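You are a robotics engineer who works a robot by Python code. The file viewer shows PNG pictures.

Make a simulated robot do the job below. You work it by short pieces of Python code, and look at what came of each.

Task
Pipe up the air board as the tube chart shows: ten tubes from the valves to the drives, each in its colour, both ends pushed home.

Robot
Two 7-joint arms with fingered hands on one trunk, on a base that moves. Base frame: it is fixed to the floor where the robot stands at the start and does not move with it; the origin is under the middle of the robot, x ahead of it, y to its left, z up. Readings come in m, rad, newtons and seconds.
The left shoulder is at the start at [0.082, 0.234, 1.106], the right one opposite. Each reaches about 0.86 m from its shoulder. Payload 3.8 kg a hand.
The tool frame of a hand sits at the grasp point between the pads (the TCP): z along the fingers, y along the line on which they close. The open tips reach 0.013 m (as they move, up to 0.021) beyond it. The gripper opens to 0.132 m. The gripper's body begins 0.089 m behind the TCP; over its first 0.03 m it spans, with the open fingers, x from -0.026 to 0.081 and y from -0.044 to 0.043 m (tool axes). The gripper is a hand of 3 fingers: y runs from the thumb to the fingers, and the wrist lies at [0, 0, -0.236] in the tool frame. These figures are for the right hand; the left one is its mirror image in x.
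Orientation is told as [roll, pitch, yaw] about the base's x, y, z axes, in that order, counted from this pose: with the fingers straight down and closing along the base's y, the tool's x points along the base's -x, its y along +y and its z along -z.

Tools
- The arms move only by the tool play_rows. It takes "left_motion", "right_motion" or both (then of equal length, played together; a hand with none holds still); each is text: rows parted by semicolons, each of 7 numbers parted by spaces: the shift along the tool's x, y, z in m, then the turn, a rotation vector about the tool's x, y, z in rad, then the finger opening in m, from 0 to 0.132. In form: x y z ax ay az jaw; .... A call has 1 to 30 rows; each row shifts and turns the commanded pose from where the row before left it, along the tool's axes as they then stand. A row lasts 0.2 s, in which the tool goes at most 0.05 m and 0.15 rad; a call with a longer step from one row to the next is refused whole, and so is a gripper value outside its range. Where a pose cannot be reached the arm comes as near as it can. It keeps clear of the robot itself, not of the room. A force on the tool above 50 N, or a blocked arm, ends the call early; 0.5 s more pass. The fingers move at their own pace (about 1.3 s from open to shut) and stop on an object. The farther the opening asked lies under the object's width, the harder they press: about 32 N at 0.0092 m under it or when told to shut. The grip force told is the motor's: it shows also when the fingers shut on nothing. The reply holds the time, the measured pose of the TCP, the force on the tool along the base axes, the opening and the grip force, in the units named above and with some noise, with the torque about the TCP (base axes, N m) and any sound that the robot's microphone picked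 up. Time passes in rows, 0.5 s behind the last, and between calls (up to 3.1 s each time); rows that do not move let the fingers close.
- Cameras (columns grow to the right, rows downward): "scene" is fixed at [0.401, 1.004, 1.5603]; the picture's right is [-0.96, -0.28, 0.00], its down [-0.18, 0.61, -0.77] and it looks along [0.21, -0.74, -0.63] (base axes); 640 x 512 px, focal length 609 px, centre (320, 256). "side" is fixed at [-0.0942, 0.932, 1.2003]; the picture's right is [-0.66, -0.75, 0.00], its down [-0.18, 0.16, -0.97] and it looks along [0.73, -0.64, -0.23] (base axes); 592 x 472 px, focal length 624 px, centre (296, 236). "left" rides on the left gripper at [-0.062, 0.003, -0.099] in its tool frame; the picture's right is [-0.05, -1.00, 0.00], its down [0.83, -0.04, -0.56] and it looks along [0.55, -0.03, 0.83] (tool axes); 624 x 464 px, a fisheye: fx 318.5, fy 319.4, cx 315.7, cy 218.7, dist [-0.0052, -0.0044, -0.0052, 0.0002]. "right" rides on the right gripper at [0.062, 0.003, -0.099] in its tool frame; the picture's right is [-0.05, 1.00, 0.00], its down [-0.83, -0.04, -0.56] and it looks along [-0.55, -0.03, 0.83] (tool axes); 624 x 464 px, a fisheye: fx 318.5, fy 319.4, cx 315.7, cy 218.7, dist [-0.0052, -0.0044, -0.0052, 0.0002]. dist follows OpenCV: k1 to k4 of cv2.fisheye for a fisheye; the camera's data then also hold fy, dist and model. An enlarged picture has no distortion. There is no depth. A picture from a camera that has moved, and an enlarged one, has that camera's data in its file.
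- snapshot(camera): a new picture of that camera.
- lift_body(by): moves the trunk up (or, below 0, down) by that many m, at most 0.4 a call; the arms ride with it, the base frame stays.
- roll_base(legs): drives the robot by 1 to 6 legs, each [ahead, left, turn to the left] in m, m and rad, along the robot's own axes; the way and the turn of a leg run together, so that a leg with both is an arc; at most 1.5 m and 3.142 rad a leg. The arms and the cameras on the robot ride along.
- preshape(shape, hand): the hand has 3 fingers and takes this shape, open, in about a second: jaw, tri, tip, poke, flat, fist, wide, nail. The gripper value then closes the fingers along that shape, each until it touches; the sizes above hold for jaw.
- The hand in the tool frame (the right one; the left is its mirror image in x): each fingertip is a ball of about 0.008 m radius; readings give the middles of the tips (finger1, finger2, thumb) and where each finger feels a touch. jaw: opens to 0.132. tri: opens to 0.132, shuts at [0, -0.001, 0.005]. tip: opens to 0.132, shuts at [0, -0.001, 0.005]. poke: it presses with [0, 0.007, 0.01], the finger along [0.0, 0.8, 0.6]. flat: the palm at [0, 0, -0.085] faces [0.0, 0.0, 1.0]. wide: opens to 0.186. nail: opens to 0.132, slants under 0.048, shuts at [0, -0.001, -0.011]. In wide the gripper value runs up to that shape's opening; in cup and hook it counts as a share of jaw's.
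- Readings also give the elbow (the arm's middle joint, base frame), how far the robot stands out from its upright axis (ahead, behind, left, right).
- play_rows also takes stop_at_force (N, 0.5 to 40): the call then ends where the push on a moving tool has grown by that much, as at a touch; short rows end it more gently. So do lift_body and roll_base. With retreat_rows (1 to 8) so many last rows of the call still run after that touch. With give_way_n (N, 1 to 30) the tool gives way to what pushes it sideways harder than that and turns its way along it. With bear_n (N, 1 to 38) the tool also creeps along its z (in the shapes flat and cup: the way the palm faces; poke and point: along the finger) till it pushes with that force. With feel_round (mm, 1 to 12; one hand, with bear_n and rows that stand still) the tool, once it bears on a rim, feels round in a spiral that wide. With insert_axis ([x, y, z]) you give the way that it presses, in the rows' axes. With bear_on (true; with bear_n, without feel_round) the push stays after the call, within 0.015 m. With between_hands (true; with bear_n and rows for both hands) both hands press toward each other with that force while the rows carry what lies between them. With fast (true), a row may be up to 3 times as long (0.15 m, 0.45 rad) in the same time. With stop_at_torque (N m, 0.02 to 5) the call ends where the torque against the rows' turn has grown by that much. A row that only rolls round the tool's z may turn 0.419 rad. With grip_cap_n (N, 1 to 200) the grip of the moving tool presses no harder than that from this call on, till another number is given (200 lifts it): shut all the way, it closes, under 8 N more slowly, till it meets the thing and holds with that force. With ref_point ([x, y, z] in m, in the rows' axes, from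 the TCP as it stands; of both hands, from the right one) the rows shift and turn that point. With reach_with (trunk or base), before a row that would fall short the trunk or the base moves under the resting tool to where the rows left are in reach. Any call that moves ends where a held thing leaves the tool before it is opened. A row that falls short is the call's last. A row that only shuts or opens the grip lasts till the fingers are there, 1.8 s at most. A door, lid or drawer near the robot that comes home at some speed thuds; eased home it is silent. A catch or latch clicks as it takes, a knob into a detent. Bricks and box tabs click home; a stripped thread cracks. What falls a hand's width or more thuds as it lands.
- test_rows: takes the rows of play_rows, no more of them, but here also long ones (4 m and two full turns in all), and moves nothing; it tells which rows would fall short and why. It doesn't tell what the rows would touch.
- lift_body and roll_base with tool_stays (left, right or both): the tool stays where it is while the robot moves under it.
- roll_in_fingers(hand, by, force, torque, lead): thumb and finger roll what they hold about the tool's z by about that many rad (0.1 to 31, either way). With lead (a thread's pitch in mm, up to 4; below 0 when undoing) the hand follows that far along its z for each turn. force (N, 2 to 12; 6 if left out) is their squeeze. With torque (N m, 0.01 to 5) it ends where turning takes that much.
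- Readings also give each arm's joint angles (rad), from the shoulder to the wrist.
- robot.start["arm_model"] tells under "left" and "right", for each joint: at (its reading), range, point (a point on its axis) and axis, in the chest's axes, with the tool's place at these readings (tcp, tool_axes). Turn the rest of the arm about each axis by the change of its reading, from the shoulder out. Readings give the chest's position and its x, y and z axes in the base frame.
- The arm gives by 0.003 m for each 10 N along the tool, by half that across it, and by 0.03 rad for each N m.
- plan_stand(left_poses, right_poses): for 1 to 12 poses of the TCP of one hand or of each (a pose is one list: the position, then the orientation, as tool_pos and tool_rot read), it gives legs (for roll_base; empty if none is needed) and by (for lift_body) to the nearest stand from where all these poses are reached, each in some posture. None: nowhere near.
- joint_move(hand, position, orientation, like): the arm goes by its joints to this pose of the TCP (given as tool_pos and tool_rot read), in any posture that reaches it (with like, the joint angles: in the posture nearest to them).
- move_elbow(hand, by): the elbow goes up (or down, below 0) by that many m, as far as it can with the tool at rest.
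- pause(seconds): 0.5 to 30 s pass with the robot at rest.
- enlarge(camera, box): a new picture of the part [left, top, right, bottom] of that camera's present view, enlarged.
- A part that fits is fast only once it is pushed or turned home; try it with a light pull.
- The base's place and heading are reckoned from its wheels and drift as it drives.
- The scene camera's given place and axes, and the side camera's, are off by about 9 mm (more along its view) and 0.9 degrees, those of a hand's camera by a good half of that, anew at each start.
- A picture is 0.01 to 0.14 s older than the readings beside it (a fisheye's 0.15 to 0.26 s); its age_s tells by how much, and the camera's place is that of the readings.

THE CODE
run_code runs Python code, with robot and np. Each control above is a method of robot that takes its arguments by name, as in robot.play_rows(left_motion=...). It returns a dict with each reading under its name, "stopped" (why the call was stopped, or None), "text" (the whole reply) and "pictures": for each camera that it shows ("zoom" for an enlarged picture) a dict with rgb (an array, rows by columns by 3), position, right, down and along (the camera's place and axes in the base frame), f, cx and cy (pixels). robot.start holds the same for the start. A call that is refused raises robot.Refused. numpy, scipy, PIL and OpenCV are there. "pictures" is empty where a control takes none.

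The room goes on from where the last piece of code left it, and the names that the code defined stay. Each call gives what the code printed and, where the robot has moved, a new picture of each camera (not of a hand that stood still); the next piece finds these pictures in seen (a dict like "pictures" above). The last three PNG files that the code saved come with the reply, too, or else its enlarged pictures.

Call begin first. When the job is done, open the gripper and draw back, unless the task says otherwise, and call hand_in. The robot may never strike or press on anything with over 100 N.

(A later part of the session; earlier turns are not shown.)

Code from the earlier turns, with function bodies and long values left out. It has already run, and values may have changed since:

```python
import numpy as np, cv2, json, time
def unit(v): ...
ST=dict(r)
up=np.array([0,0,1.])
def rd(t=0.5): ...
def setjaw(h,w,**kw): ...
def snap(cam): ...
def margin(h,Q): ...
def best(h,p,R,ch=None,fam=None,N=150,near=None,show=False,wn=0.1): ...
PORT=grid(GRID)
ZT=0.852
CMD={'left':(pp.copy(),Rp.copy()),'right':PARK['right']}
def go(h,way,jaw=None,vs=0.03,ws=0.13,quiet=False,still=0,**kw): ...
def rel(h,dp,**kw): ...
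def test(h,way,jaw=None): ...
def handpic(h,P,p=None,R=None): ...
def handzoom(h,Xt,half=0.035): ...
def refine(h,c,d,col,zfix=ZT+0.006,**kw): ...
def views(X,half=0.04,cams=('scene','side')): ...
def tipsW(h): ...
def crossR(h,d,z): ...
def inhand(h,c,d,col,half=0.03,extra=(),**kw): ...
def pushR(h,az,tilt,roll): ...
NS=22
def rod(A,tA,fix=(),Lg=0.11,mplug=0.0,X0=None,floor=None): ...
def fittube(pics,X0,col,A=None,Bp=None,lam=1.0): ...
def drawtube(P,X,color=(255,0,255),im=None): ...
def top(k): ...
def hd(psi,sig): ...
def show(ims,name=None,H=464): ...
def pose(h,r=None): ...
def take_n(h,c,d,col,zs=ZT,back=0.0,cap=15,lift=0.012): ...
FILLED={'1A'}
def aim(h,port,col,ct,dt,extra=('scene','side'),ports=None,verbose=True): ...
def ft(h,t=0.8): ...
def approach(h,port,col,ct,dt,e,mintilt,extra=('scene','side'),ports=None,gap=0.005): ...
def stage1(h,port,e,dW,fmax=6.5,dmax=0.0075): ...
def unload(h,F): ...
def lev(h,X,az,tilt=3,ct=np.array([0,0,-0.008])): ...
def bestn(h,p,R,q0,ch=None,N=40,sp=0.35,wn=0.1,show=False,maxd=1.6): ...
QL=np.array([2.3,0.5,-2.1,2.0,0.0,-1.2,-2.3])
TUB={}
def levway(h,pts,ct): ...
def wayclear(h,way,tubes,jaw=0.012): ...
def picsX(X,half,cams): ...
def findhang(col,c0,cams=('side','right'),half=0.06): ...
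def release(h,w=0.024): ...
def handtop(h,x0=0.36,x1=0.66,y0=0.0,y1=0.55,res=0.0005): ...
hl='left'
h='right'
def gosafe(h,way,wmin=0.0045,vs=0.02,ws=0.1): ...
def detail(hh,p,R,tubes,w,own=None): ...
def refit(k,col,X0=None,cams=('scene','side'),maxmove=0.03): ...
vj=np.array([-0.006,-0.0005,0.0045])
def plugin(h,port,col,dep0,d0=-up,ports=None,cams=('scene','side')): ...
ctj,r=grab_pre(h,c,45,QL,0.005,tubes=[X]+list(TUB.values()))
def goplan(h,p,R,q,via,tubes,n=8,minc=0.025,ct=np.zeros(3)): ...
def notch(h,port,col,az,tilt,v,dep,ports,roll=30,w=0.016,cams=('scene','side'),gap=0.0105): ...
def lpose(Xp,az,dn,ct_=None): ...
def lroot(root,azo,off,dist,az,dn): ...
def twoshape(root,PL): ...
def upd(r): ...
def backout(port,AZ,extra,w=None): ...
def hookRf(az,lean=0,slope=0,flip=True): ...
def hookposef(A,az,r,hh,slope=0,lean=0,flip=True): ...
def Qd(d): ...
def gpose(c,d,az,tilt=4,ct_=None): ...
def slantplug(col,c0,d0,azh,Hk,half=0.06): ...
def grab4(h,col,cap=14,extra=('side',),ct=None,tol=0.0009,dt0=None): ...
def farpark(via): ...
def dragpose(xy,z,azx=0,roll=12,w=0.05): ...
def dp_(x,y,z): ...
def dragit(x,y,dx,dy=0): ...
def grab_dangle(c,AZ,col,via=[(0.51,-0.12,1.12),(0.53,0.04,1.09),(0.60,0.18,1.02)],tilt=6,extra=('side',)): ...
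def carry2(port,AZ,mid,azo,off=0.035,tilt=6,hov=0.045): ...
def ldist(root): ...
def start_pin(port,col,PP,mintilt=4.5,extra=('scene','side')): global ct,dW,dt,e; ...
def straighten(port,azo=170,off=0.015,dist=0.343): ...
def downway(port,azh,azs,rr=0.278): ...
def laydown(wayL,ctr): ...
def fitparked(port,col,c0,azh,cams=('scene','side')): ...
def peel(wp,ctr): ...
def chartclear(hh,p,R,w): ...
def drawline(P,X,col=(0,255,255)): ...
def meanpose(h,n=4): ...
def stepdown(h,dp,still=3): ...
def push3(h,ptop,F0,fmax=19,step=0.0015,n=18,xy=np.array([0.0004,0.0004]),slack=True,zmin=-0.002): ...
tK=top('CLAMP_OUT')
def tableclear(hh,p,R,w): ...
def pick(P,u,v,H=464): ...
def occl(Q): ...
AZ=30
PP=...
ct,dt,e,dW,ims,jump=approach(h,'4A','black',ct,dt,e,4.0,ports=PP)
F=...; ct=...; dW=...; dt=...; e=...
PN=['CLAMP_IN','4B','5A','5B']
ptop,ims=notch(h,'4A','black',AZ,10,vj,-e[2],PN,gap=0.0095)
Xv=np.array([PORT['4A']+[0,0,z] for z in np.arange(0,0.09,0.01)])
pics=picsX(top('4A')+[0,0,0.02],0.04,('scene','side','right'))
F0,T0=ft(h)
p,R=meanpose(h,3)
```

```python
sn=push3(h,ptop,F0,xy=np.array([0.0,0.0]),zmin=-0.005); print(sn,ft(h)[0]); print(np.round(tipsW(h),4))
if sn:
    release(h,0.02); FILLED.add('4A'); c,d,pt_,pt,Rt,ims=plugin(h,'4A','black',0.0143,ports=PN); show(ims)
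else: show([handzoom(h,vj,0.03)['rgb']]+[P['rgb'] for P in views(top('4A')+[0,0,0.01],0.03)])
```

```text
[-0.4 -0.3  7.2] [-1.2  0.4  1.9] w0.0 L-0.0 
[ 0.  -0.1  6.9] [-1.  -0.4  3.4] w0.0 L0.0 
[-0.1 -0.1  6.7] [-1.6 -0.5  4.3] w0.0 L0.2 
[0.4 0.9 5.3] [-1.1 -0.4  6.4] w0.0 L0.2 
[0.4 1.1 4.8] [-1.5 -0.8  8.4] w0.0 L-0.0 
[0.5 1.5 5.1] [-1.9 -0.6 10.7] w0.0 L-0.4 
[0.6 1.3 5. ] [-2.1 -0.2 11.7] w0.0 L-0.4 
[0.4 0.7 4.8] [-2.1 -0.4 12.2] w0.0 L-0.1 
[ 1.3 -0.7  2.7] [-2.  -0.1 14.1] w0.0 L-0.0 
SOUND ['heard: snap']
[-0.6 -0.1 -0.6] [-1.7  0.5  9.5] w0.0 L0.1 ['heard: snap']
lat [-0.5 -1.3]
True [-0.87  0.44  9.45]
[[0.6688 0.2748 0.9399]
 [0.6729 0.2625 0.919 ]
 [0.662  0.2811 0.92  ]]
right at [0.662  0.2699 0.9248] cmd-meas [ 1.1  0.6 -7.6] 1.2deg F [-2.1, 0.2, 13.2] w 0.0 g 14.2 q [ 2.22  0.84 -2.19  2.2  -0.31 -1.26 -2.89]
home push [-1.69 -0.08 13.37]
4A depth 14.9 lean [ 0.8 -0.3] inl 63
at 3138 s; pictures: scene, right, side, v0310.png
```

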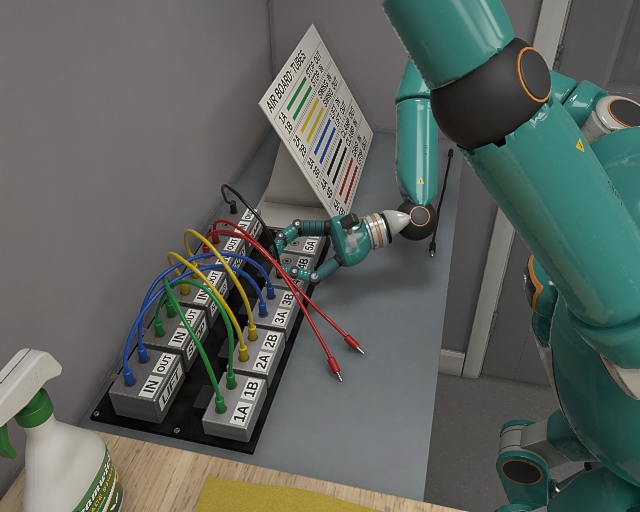

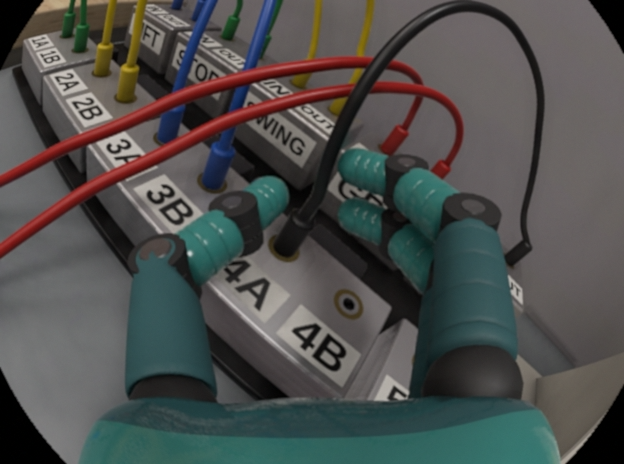

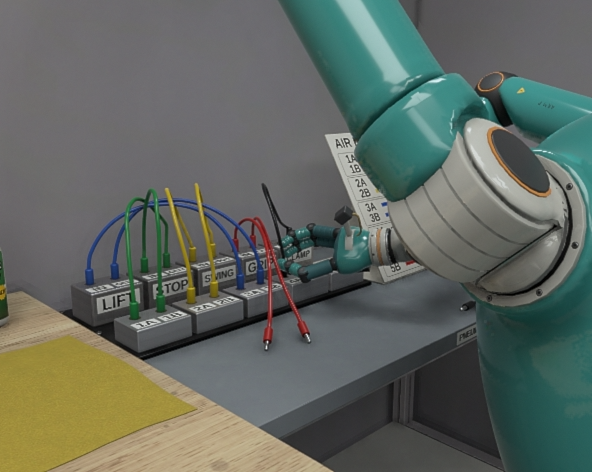

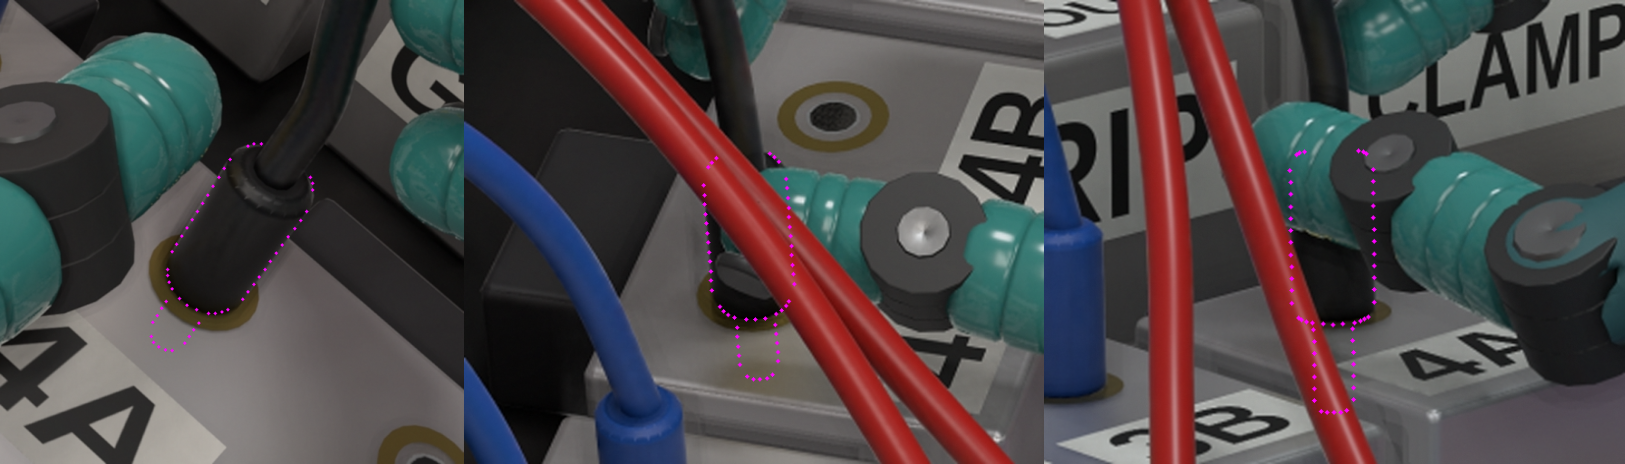

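```python
v=np.array([0,0,0.005]); p,R=CMD[h]
way=[(p-0.03*hd(AZ,0)+[0,0,0.004],R)]+levway(h,[([0.615,0.225,0.955],AZ,14),([0.60,0.20,1.03],AZ,24)],v)
wayclear(h,way,list(TUB.values()),jaw=0.02); tt=test(h,way); print(tt[:200])
if 'every row' in tt:
    for P in way: go(h,P,vs=0.012,ws=0.08,quiet=True); print(ft(h)[0],end=' ')
    rd(1.0)
    X0=rod(tK,up,[(NS,top('4A'),-up)],X0=np.array([tK+(top('4A')-tK)*s+[0,0,0.12*np.sin(np.pi*s)] for s in np.linspace(0,1,NS+1)]))+np.sin(np.pi*np.linspace(0,1,NS+1))[:,None]*[0.015,0.015,0]
    pics=views(np.array([0.73,0.21,0.98]),0.12)+[handpic(h,snap(h),*pose(h))]; Xk=fittube(pics,X0,'black',A=tK,Bp=top('4A')); print(np.round(Xk,3)); TUB['k_1']=Xk
    show([drawtube(P,Xk) for P in pics]); show([P['rgb'] for P in picsX(tK+[0,0,0.015],0.04,('scene','side','right'))])
```

```text
room 0.010 tubes [0.179 0.067 0.026 0.209 0.145 0.116 0.035 0.015]
room 0.018 tubes [0.206 0.087 0.05  0.227 0.175 0.136 0.05  0.027]
room 0.043 tubes [0.24  0.128 0.096 0.262 0.215 0.175 0.08  0.06 ]
right hand would fall short: row 3 (row 3: joint 3, 4 at its end (1 is at the shoulder); short by 0.052 m and 0.105 rad; another posture of the arm reaches the last pose; with reach_with the robot loo
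at 3138 s; pictures: scene, side
```

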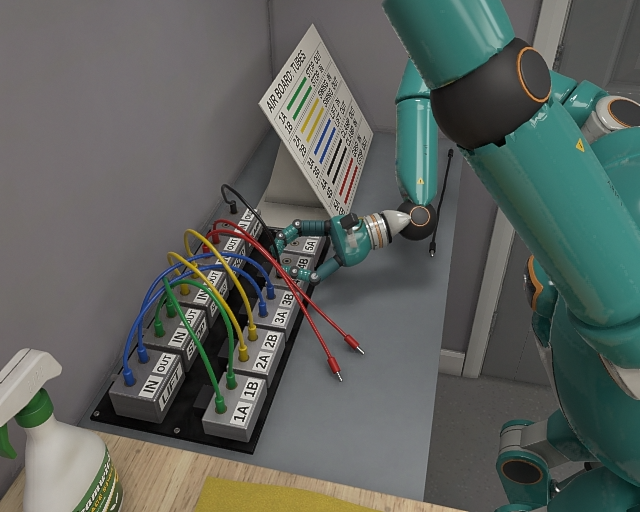

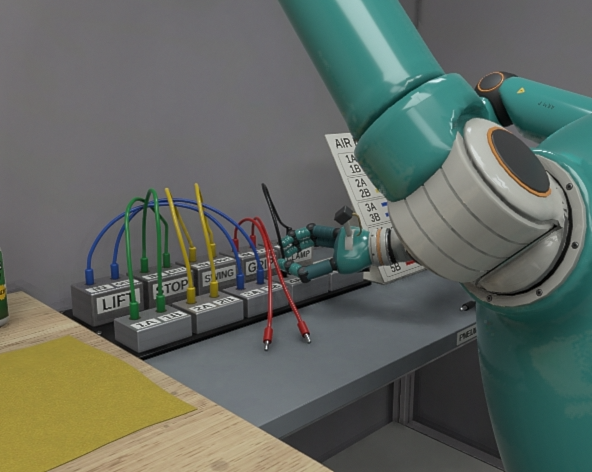

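```python
way=[(p-0.03*hd(AZ,0)+[0,0,0.004],R)]+levway(h,[([0.635,0.225,0.955],AZ,14),([0.64,0.19,1.0],AZ,22)],v)
wayclear(h,way,list(TUB.values()),jaw=0.02); tt=test(h,way); print(tt[:200]); print(chartclear(h,*way[-1],0.02))
if 'every row' in tt:
    for P in way: go(h,P,vs=0.012,ws=0.08,quiet=True); print(ft(h)[0],end=' ')
    rd(1.0)
    X0=rod(tK,up,[(NS,top('4A'),-up)],X0=np.array([tK+(top('4A')-tK)*s+[0,0,0.12*np.sin(np.pi*s)] for s in np.linspace(0,1,NS+1)]))+np.sin(np.pi*np.linspace(0,1,NS+1))[:,None]*[0.015,0.015,0]
    pics=views(np.array([0.73,0.21,0.98]),0.12)+[handpic(h,snap(h),*pose(h))]; Xk=fittube(pics,X0,'black',A=tK,Bp=top('4A')); print(np.round(Xk,3)); TUB['k_1']=Xk
    show([drawtube(P,Xk) for P in pics]); show([P['rgb'] for P in picsX(tK+[0,0,0.015],0.04,('scene','side','right'))])
```

```text
room 0.010 tubes [0.179 0.067 0.026 0.209 0.145 0.116 0.035 0.015]
room 0.018 tubes [0.206 0.087 0.05  0.227 0.175 0.136 0.05  0.027]
room 0.042 tubes [0.228 0.121 0.085 0.257 0.2   0.169 0.071 0.051]
every row is in reach
chart F2mid 56 chartleg F1kn 86 valves F2tip 88
[ 0.04  0.13 -0.39] [-0.04 -0.09  0.06] [ 0.08  0.01 -0.07] [[0.801 0.142 0.933]
 [0.801 0.155 0.943]
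 [0.801 0.165 0.954]
 [0.799 0.175 0.967]
 [0.796 0.183 0.98 ]
 [0.793 0.192 0.992]
 [0.788 0.201 1.004]
 [0.781 0.211 1.015]
 [0.773 0.221 1.024]
 [0.764 0.231 1.031]
 [0.754 0.242 1.035]
 [0.742 0.252 1.037]
 [0.73  0.26  1.035]
 [0.717 0.268 1.03 ]
 [0.706 0.275 1.022]
 [0.694 0.279 1.013]
 [0.685 0.281 1.001]
 [0.678 0.281 0.988]
 [0.672 0.28  0.974]
 [0.669 0.278 0.959]
 [0.667 0.275 0.945]
 [0.667 0.272 0.93 ]
 [0.667 0.269 0.915]]
at 3146 s; pictures: scene, right, side, v0311.png, v0312.png
```

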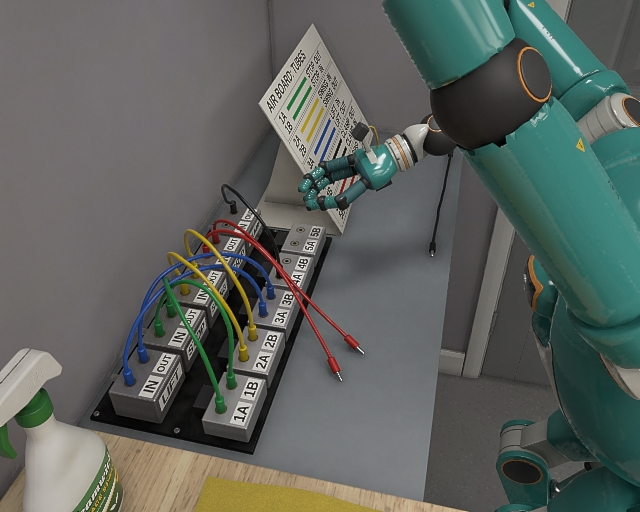

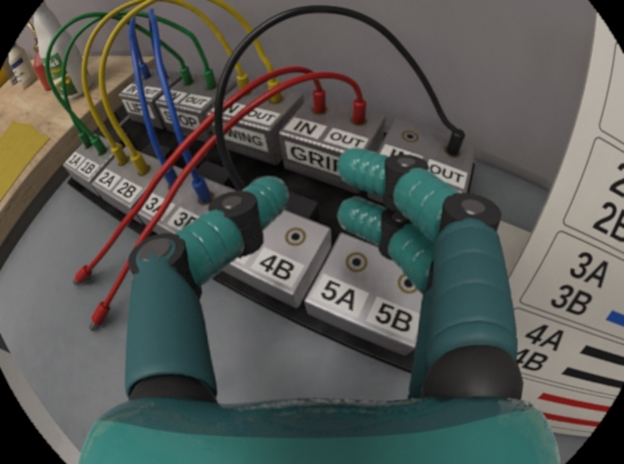

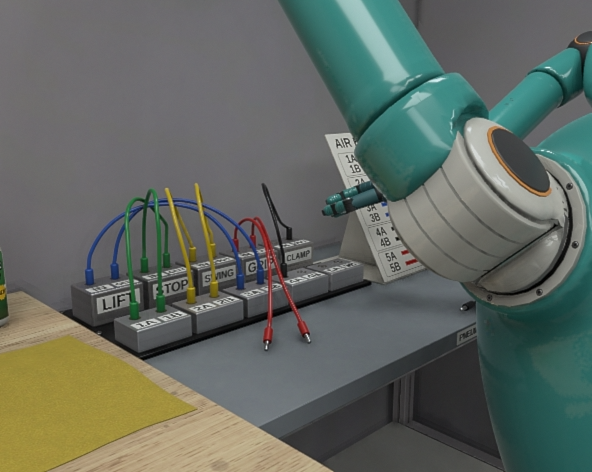

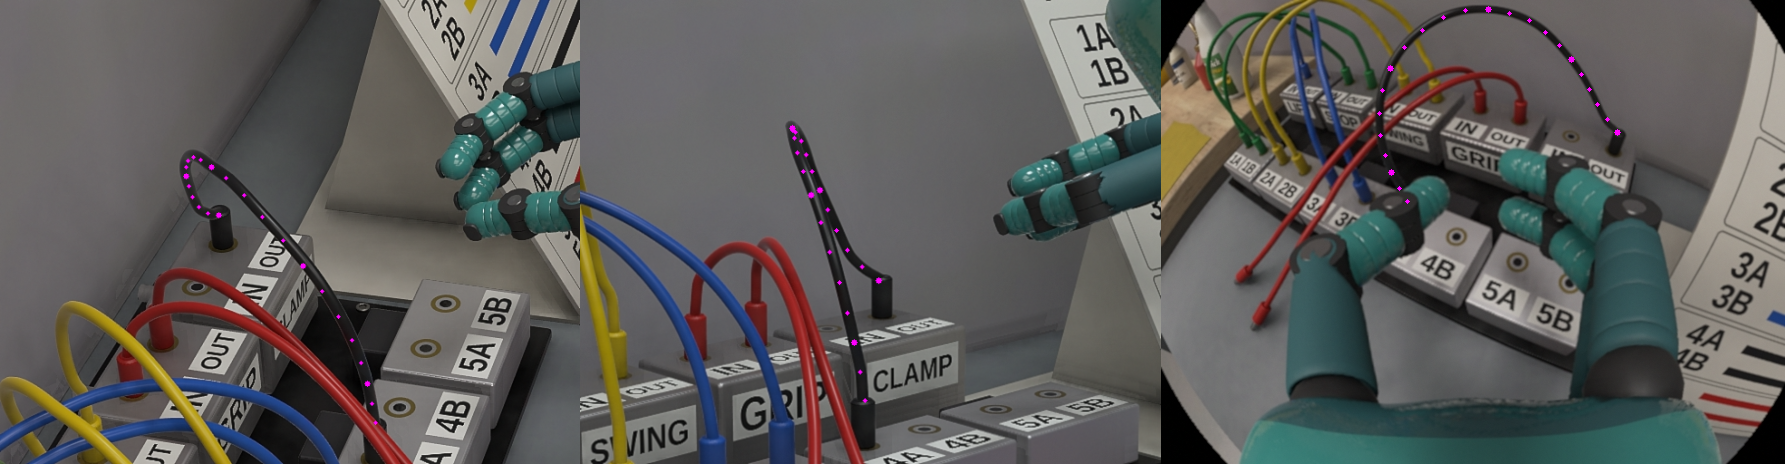

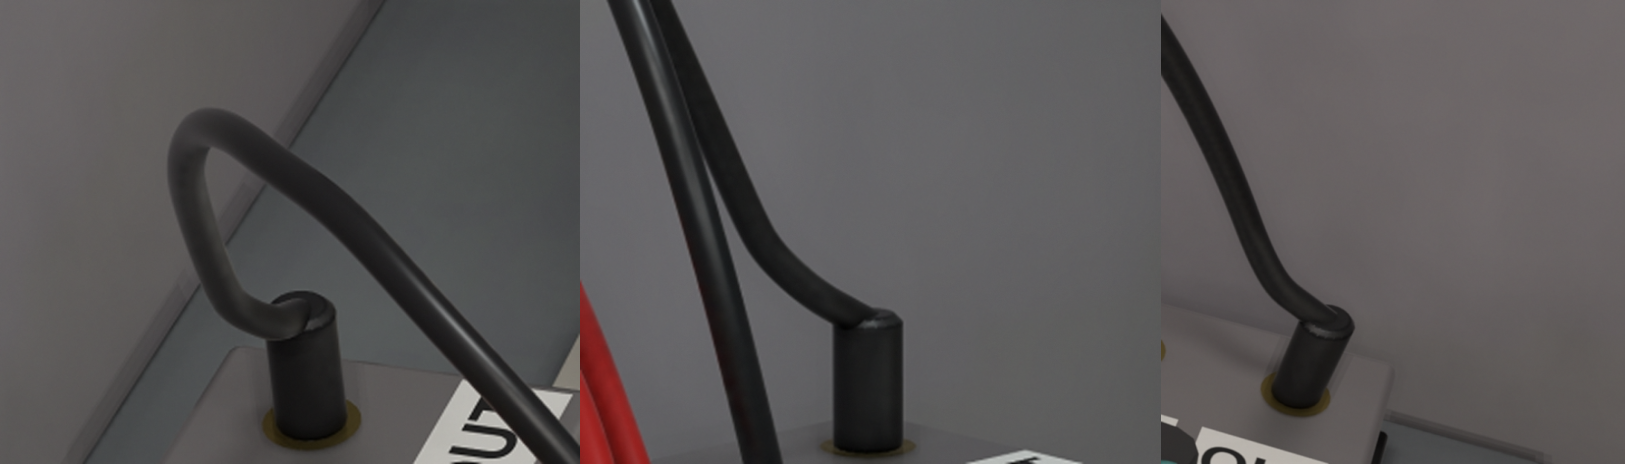

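```python
_=refit('r_2','red'); ok=farpark([(0.56,0.10,1.07),(0.51,-0.12,1.12)])
c=np.array([0.428,0.08,0.856]); d=hd(90,0); R=crossR(hl,d,-up); pp=np.array([c[0],c[1],ZT-0.003])
qd=best(hl,pp,R,fam=-1,near=np.array([2.1,0.2,-1.4,1.4,1.6,-1.45,1.6]),wn=0.05,show=True); q=best(hl,pp+[0,0,0.07],R,fam=-1,near=qd,wn=0.2,show=True)
setjaw(hl,0.018,grip_cap_n=200)
if ok: ok=goplan(hl,pp+[0,0,0.07],R,q,[(0.62,0.30,1.35),(0.50,0.18,1.10)],list(TUB.values()),n=8)
if ok: rd(); show([handtop(hl,0.36,0.6,-0.1,0.25),snap(hl)['rgb']])
```

```text
r_2 moved 11.2
[ 2.45  2.49 -1.53  1.97 -1.3   1.11 -1.62] marg 0.08 arm 0.058 all 0.051
clear 0.046 other 0.388 tubes 0.079
right at [ 0.5199 -0.2714  1.1293] cmd-meas [0.1 1.4 0.7] 0.4deg F [-0.4, 0.0, 0.0] w 0.0201 g 0.0 q [ 2.35  2.49 -1.48  1.97 -1.25  1.05 -1.65]
left [ 2.14  0.13 -1.4   1.52  1.64 -1.46  1.83] marg 0.53 clear 0.095 elbow [0.48 0.37 1.12]
left [ 2.38  0.2  -1.46  1.51  1.9  -1.39  1.78] marg 0.58 clear 0.073 elbow [0.46 0.37 1.2 ]
clear 0.071 other 0.217 tubes 0.217
left at [0.4264 0.0795 0.9199] cmd-meas [ 1.6  0.5 -0.9] 0.1deg F [0.8, 0.8, 0.0] w 0.0192 g 0.1 q [ 2.37  0.2  -1.43  1.51  1.88 -1.42  1.78]
at 3166 s; pictures: scene, right, left, side, v0313.png
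```

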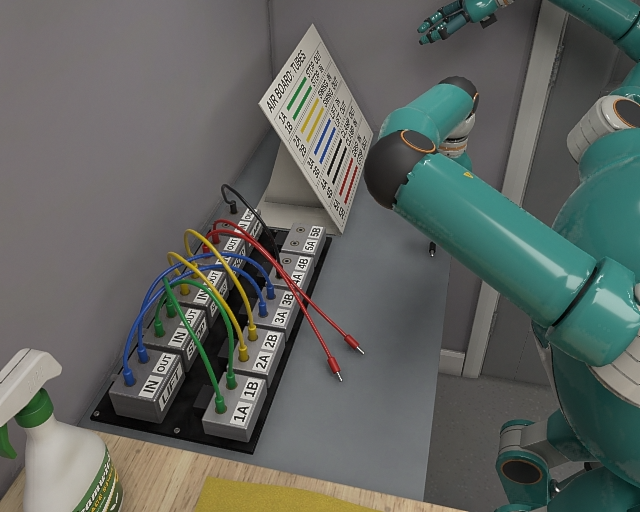

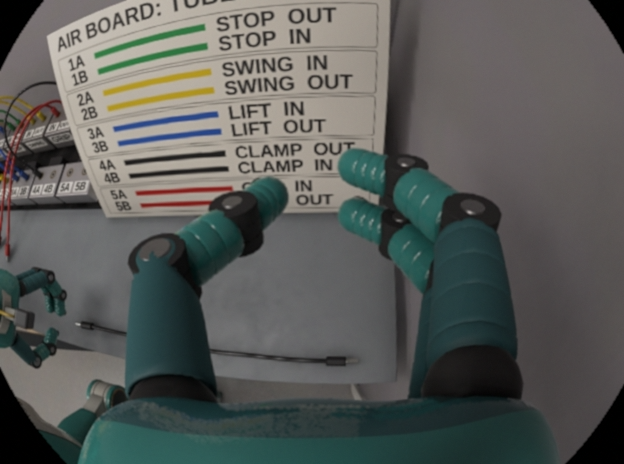

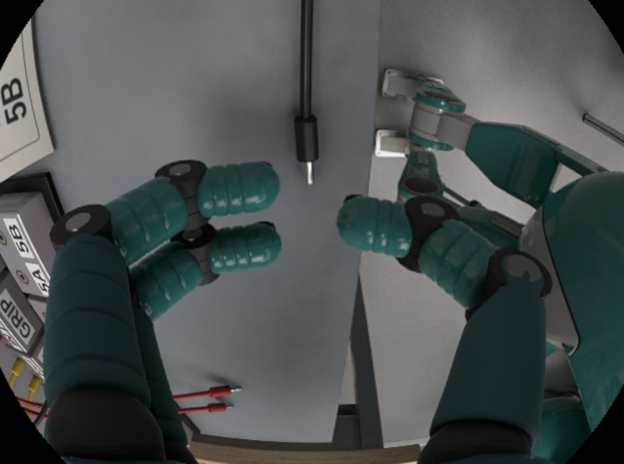

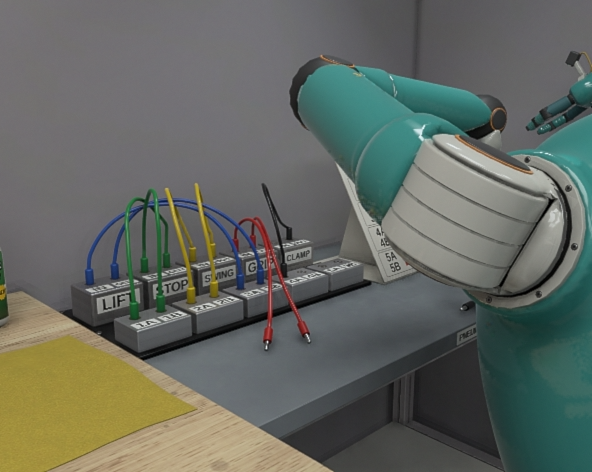

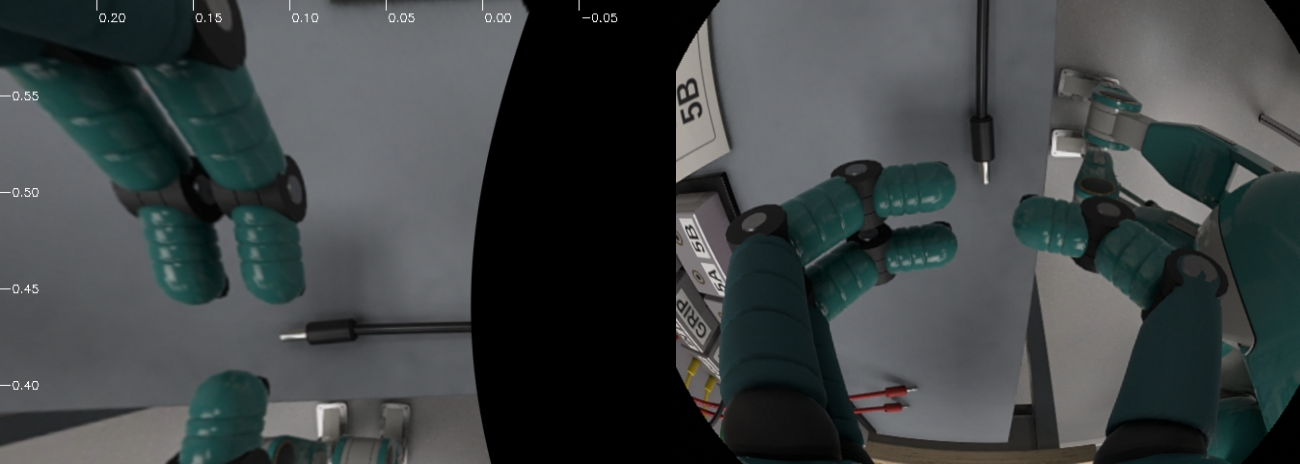

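```python
c=np.array([0.4275,0.0785,0.856]); d=hd(95,0)
P=(np.array([c[0],c[1],ZT+0.019]),crossR(hl,d,-up)); go(hl,P,still=2,quiet=True); rd()
c,d,im,inl=refine(hl,c,d,'black',zfix=0.856); d=unit([d[0],d[1],0]); print(c,d,inl); show([im])
```

```text
plug black [0.4305 0.0794 0.856 ] [-0.0812  0.9967  0.0031] inl 47 / 50 
shift [ 3.0316  0.8542 -0.0023]
[0.4305 0.0794 0.856 ] [-0.0812  0.9967  0.    ] 47
at 3167 s; pictures: scene, left, side, v0314.png
```

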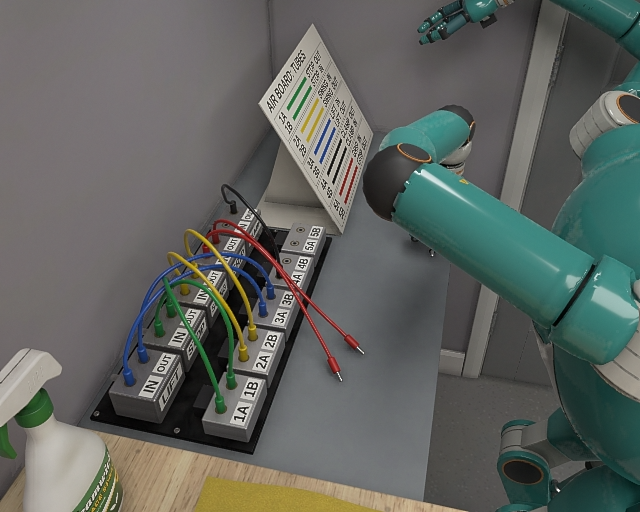

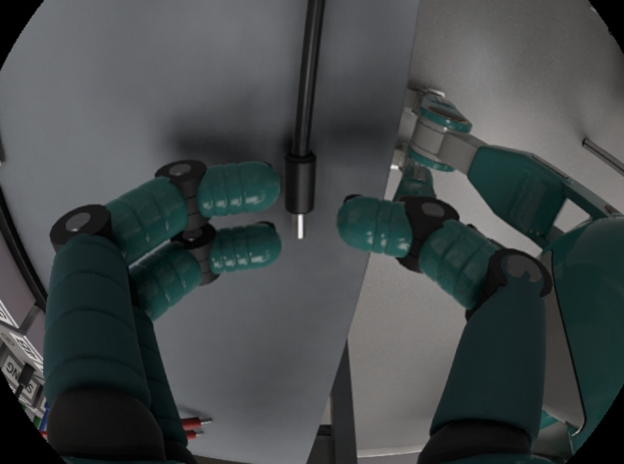

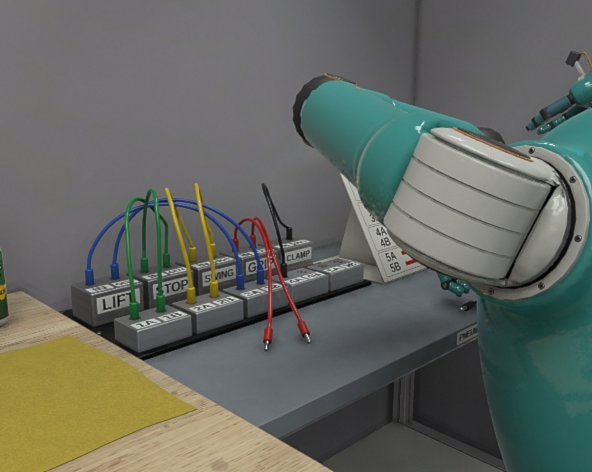

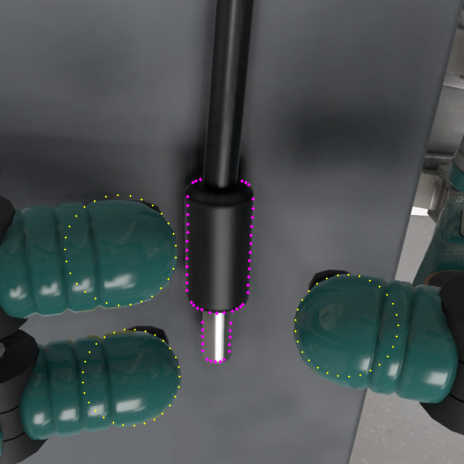

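```python
out=take_n(hl,c,d,'black',back=0.0012)
if out is not None:
    ctl,dtl,ims=inhand(hl,np.array([0.002,-0.0015,-0.009]),np.array([1.,0,0]),'black',ranges=(0.002,0.001,0.0008),prior=lambda c,d:[(c[2]+0.0085)*1000,d[2]*100]); print(ctl,dtl); show(out[2]+ims)
```

```text
probe 14.8 of 24.0 mm stopped F [0.2, -0.2, 0.4] touch None []
tips z-zs [6.6 6.2 6.8] tcp z-zs -4.8
w 0.0068 14.6 [[-0.013, 0.01, -0.0105], [0.0123, 0.011, -0.0113], [0.0004, -0.0133, -0.0119]] [[-0.0107, 0.005, -0.0107], [0.0113, 0.0051, -0.0107], [-0.0008, -0.007, -0.0099]]
plug black [ 0.0014 -0.0023 -0.008 ] [ 0.9928  0.1192 -0.0124] inl 21 / 31 
plug black [ 0.001  -0.0017 -0.0085] [ 0.9996  0.029  -0.0001] inl 29 / 31 
[ 0.001  -0.0017 -0.0085] [ 0.9996  0.029  -0.0001]
at 3174 s; pictures: scene, left, side, v0315.png
```

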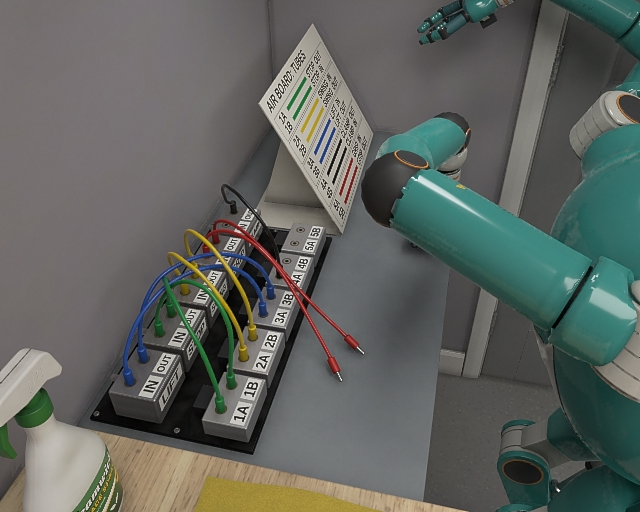

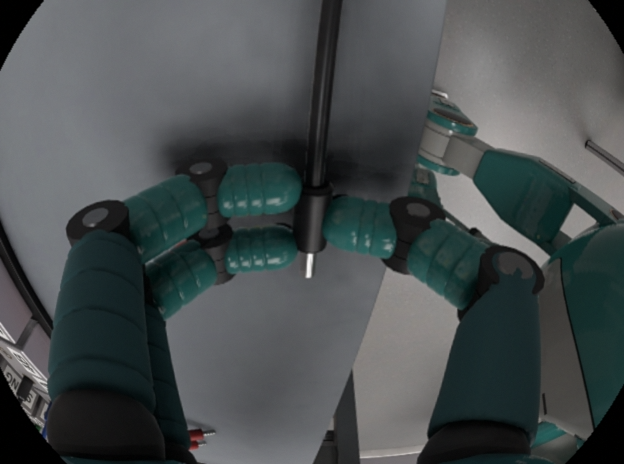

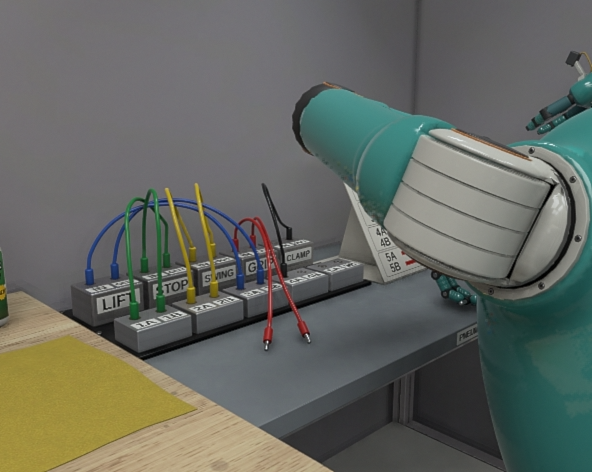

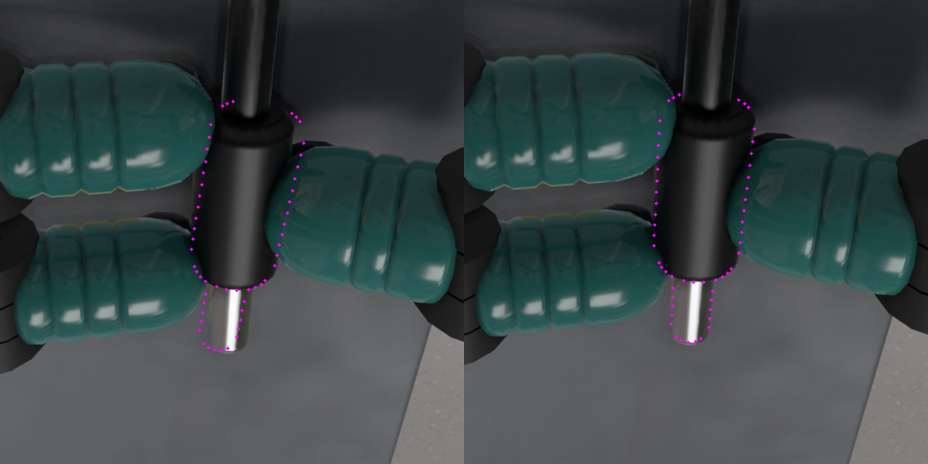

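```python
ok,im2=peel([([0.45,0.10,0.92],88,88),([0.475,0.125,1.0],62,80),([0.495,0.15,1.09],30,62),([0.51,0.17,1.18],-5,45),([0.52,0.178,1.235],-22,33),([0.52,0.18,1.275],-28,26)],[0.49,0.08,0.95]); print(ok)
if im2: show(im2[1:])
```

```text
[-0.27  0.33  0.1 ] 0.0068
[-0.17 -0.04 -0.17] 0.0068
[ 0.22 -0.03 -0.14] 0.0068
[-0.04  0.15 -0.17] 0.0068
[-0.15  0.08 -0.28] 0.0068
[-0.33 -0.05 -0.19] 0.0068
True
at 3192 s; pictures: scene, left, side, v0316.png
```

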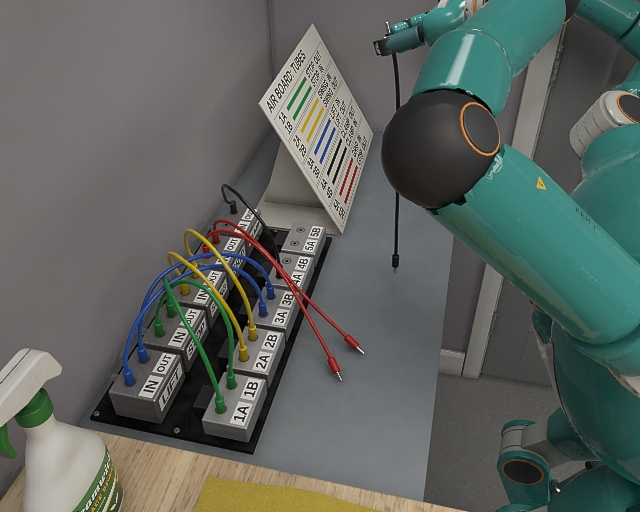

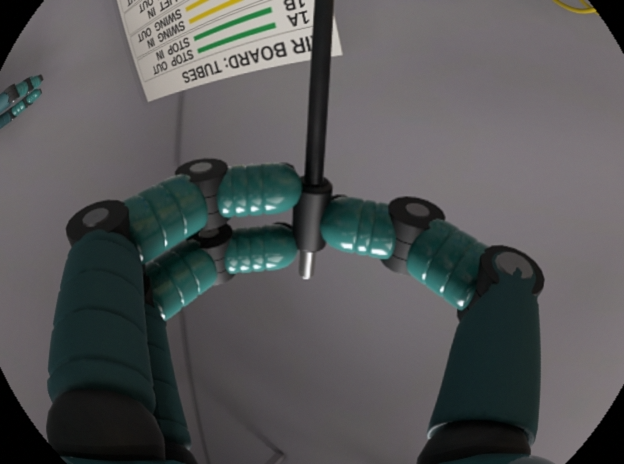

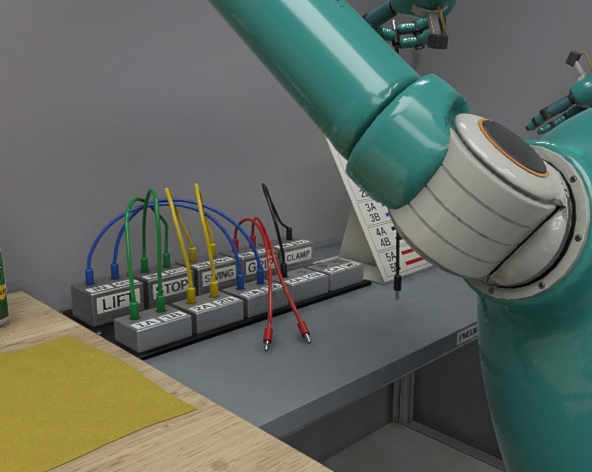

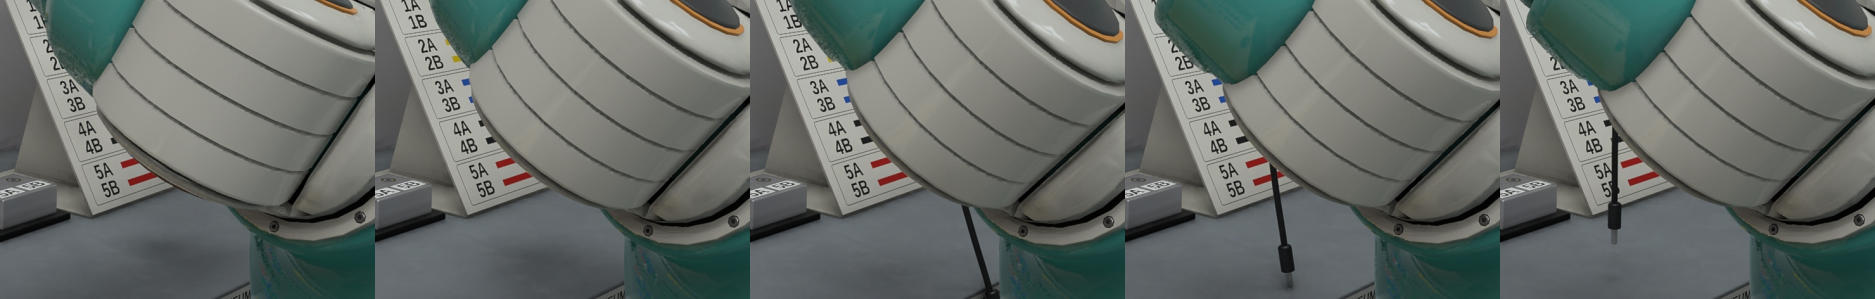

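```python
PS=PORT['CLAMP_IN']; T_={k:TUB[k] for k in ('r_2','k_1')}
for az in (-10,-4,2,8):
    Pi=lev(h,PS+[0,0,0.018],az,7,ctj); q=bestn(h,*Pi,QL,wn=0.02)
    print(az,'ins',detail(h,*Pi,T_,0.008),chartclear(h,*Pi,0.008),None if q is None else round(float(margin(h,q)),2))
    R=pushR(h,az,10,30); Pp=(top('CLAMP_IN')+[0,0,0.012]-R@vj,R); print('    push',detail(h,*Pp,T_,0.016),'| CLAMP_OUT plug',detail(h,*Pi,{'p':np.array([tK-[0,0,0.02],tK-[0,0,0.01],tK])},0.018).split('|')[0])
way=[lpose(*s) for s in [([0.55,0.18,1.35],-28,22),([0.67,0.18,1.358],-28,16),([0.762,0.177,1.356],-28,10)]]
tt=test(hl,way); print(tt[:200])
if 'every row' in tt:
    ok=gosafe(hl,way,wmin=0.0035,vs=0.008,ws=0.04); rd(2.0)
    c,ims=findhang('black',np.array([0.745,0.182,0.99]),cams=('side','scene'),half=0.035); print(c); show(ims)
```

```text
-10 ins r_2 Tmid 9 | k_1 F1tip -1 | drives F2mid -3 chart F1base 57 chartleg F1kn 68 valves box 4 0.5
    push r_2 Tmid 8 | k_1 F2tip -6 | drives Tkn 14 | CLAMP_OUT plug p F2tip 14 
-4 ins r_2 Tmid 12 | k_1 F1tip -1 | drives F2mid -3 chart p3 49 chartleg F1kn 62 valves box 4 0.5
    push r_2 Tmid 11 | k_1 F2tip -7 | drives Tkn 14 | CLAMP_OUT plug p F1mid 11 
2 ins r_2 Tmid 15 | k_1 F1tip -1 | drives F2mid -3 chart p3 36 chartleg F1kn 57 valves box 4 0.52
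    push r_2 Tmid 15 | k_1 F2tip -7 | drives Tkn 14 | CLAMP_OUT plug p F2mid 7 
8 ins r_2 Tmid 18 | k_1 F1tip -1 | drives F2mid -3 chart p1 23 chartleg F2kn 53 valves box 4 0.52
    push r_2 Tmid 18 | k_1 F2tip -7 | drives Tkn 15 | CLAMP_OUT plug p F2mid 3 
every row is in reach
6.5 6.5 6.3 
blob [0.7436 0.1852 0.9854] [0.0008 0.0008]
plug black [0.747  0.1827 0.9863] [-0.0177 -0.0025 -0.9998] inl 94 / 107 
[0.747  0.1827 0.9863]
at 3203 s; pictures: scene, left, side, v0317.png
```

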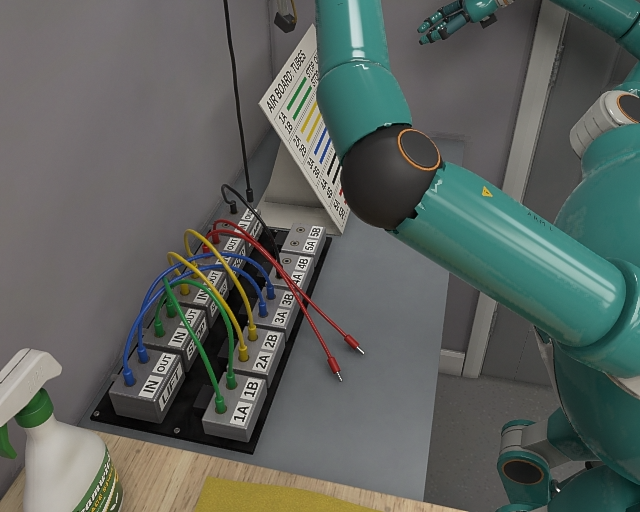

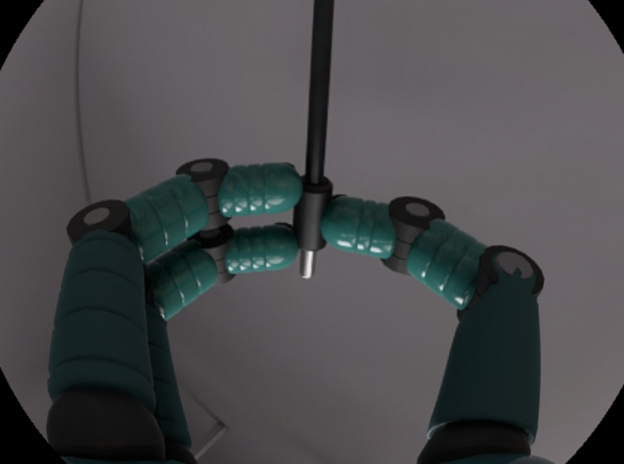

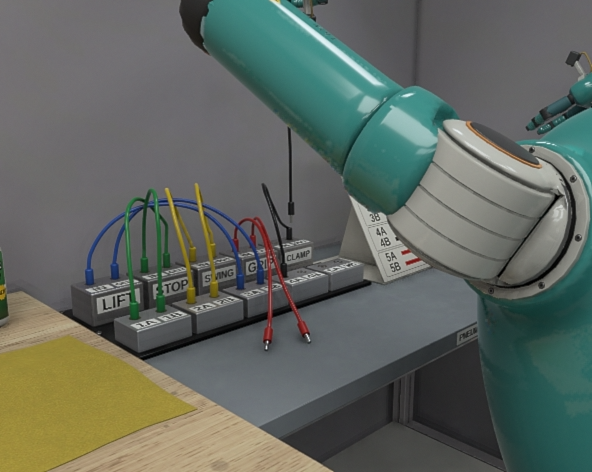

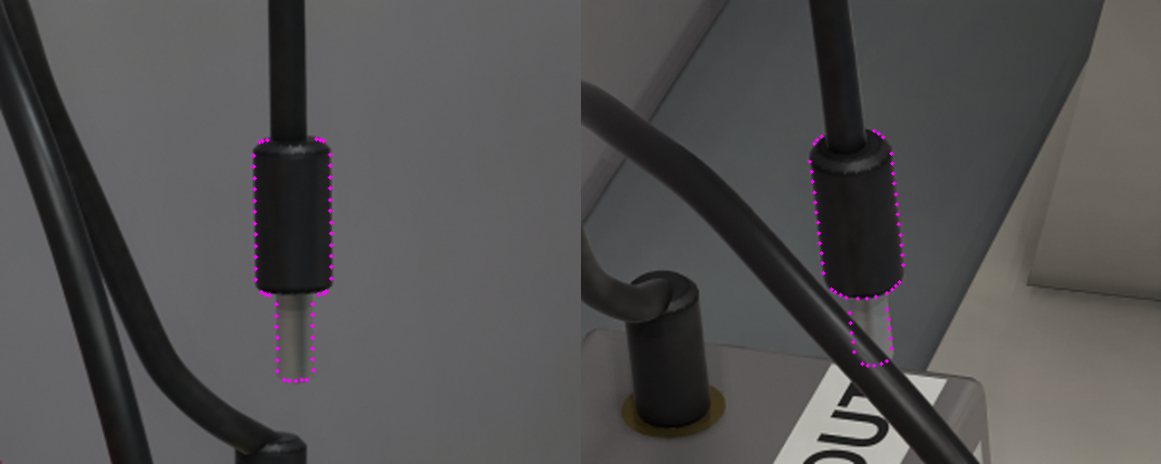

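```python
AZ=-3; ct,dt,ims=grab_dangle(c,AZ,'black',via=[(0.51,-0.12,1.12),(0.52,0.05,1.09),(0.59,0.19,1.03)]); print(ct,dt)
if ims: show(ims)
```

```text
[ 2.39  0.74 -2.17  2.18  0.28 -1.66 -2.3 ] marg 0.34 arm 0.124 all 0.041
clear 0.036 other 0.194 tubes 0.039
right at [0.6978 0.1842 0.9947] cmd-meas [-0.2  0.6 -1.2] 0.2deg F [0.8, -1.1, 0.3] w 0.03 g 0.1 q [ 2.37  0.74 -2.15  2.17  0.27 -1.67 -2.32]
plug in tool [-2.8 -1.7 55.4]
plug in tool [-2.9 -1.7 55.4]
[[-2.7, 0.7, 7.5], [-2.2, 0.7, 7.3]] [-1.    0.02  0.05]
[[-1.7, 0.2, 4.7], [-1.7, 0.1, 4.6]] [-0.99  0.01  0.1 ]
w 0.0083 14.0 [[0.008, 0.0067, 0.0051], [-0.0109, 0.0065, 0.006], [0.0001, -0.0061, 0.0049]]
plug black [-0.0025  0.0007  0.0051] [-0.992  -0.0704  0.1046] inl 38 / 46 
[-0.0025  0.0007  0.0051] [-0.992  -0.0704  0.1046]
at 3223 s; pictures: scene, right, side, v0318.png
```

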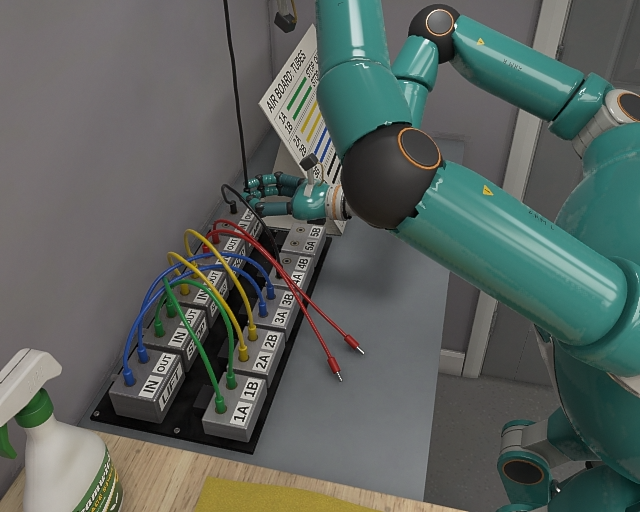

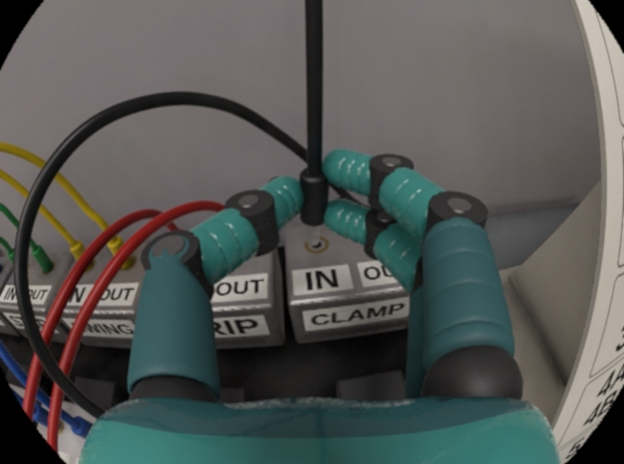

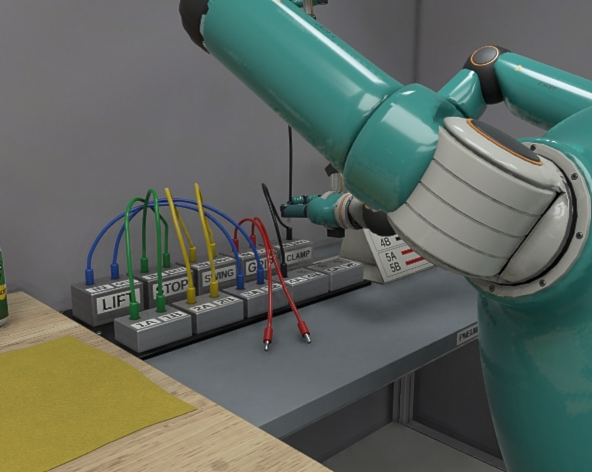

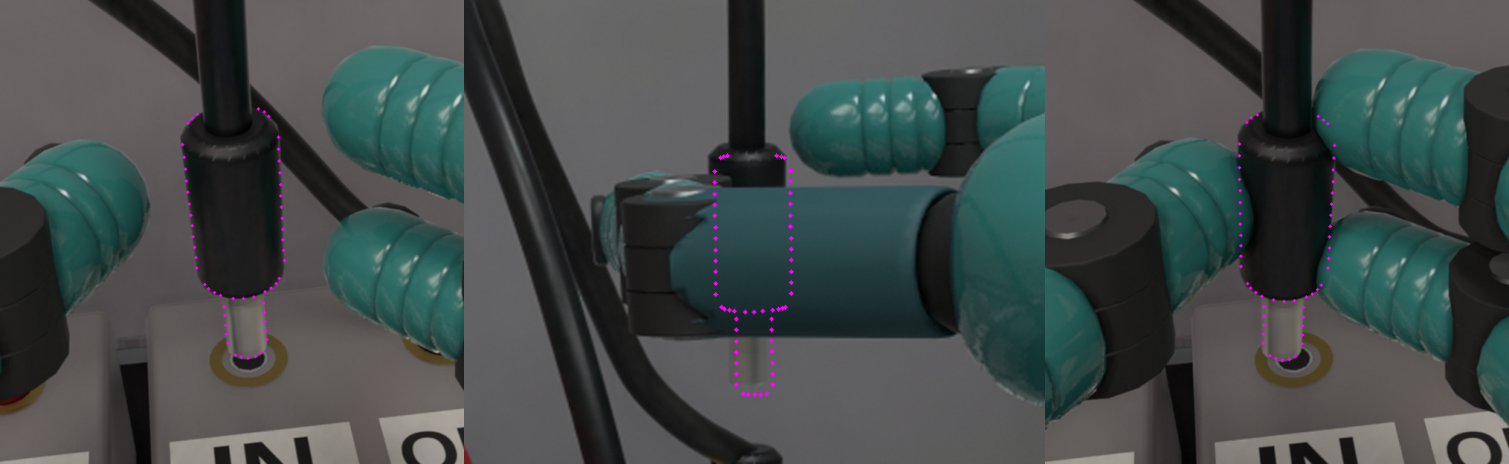

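```python
ct=np.array([-0.0028,0.0007,0.0055]); AZ=-4
ok=carry2('CLAMP_IN',AZ,[(0.768,0.182,0.957)],85,off=0.03,hov=0.042)
PP=['CLAMP_IN']
if ok: ct,dt,e,dW,im2=aim(h,'CLAMP_IN','black',ct,dt,ports=PP); show(im2)
```

```text
room 0.026 tubes [0.19  0.132 0.094 0.23  0.145 0.11  0.048 0.028 0.02 ]
left-tubes 0.201 wall Tmid 85
go2 None err [np.float64(1.5), np.float64(2.8)] w 0.0082 0.0065
room 0.022 tubes [ 0.184  0.131  0.093  0.224  0.134  0.095  0.04   0.012 -0.006]
left-tubes 0.188 wall Tmid 53
go2 None err [np.float64(1.1), np.float64(1.4)] w 0.0082 0.0065
[-0.2   0.09 -0.06] [0.15 0.17 0.25]
locate [('CLAMP_IN', 0.9)] dp [1.2 0.2 0.4] dr [ 0.   -0.01  0.  ] res 0.01
ct [-0.8  0.7  2.7] dt [-0.988 -0.105  0.115] tip-port [-1.8  3.4 18.1] d [ 0.019  0.107 -0.994] inl 56
at 3229 s; pictures: scene, right, left, side, v0319.png
```

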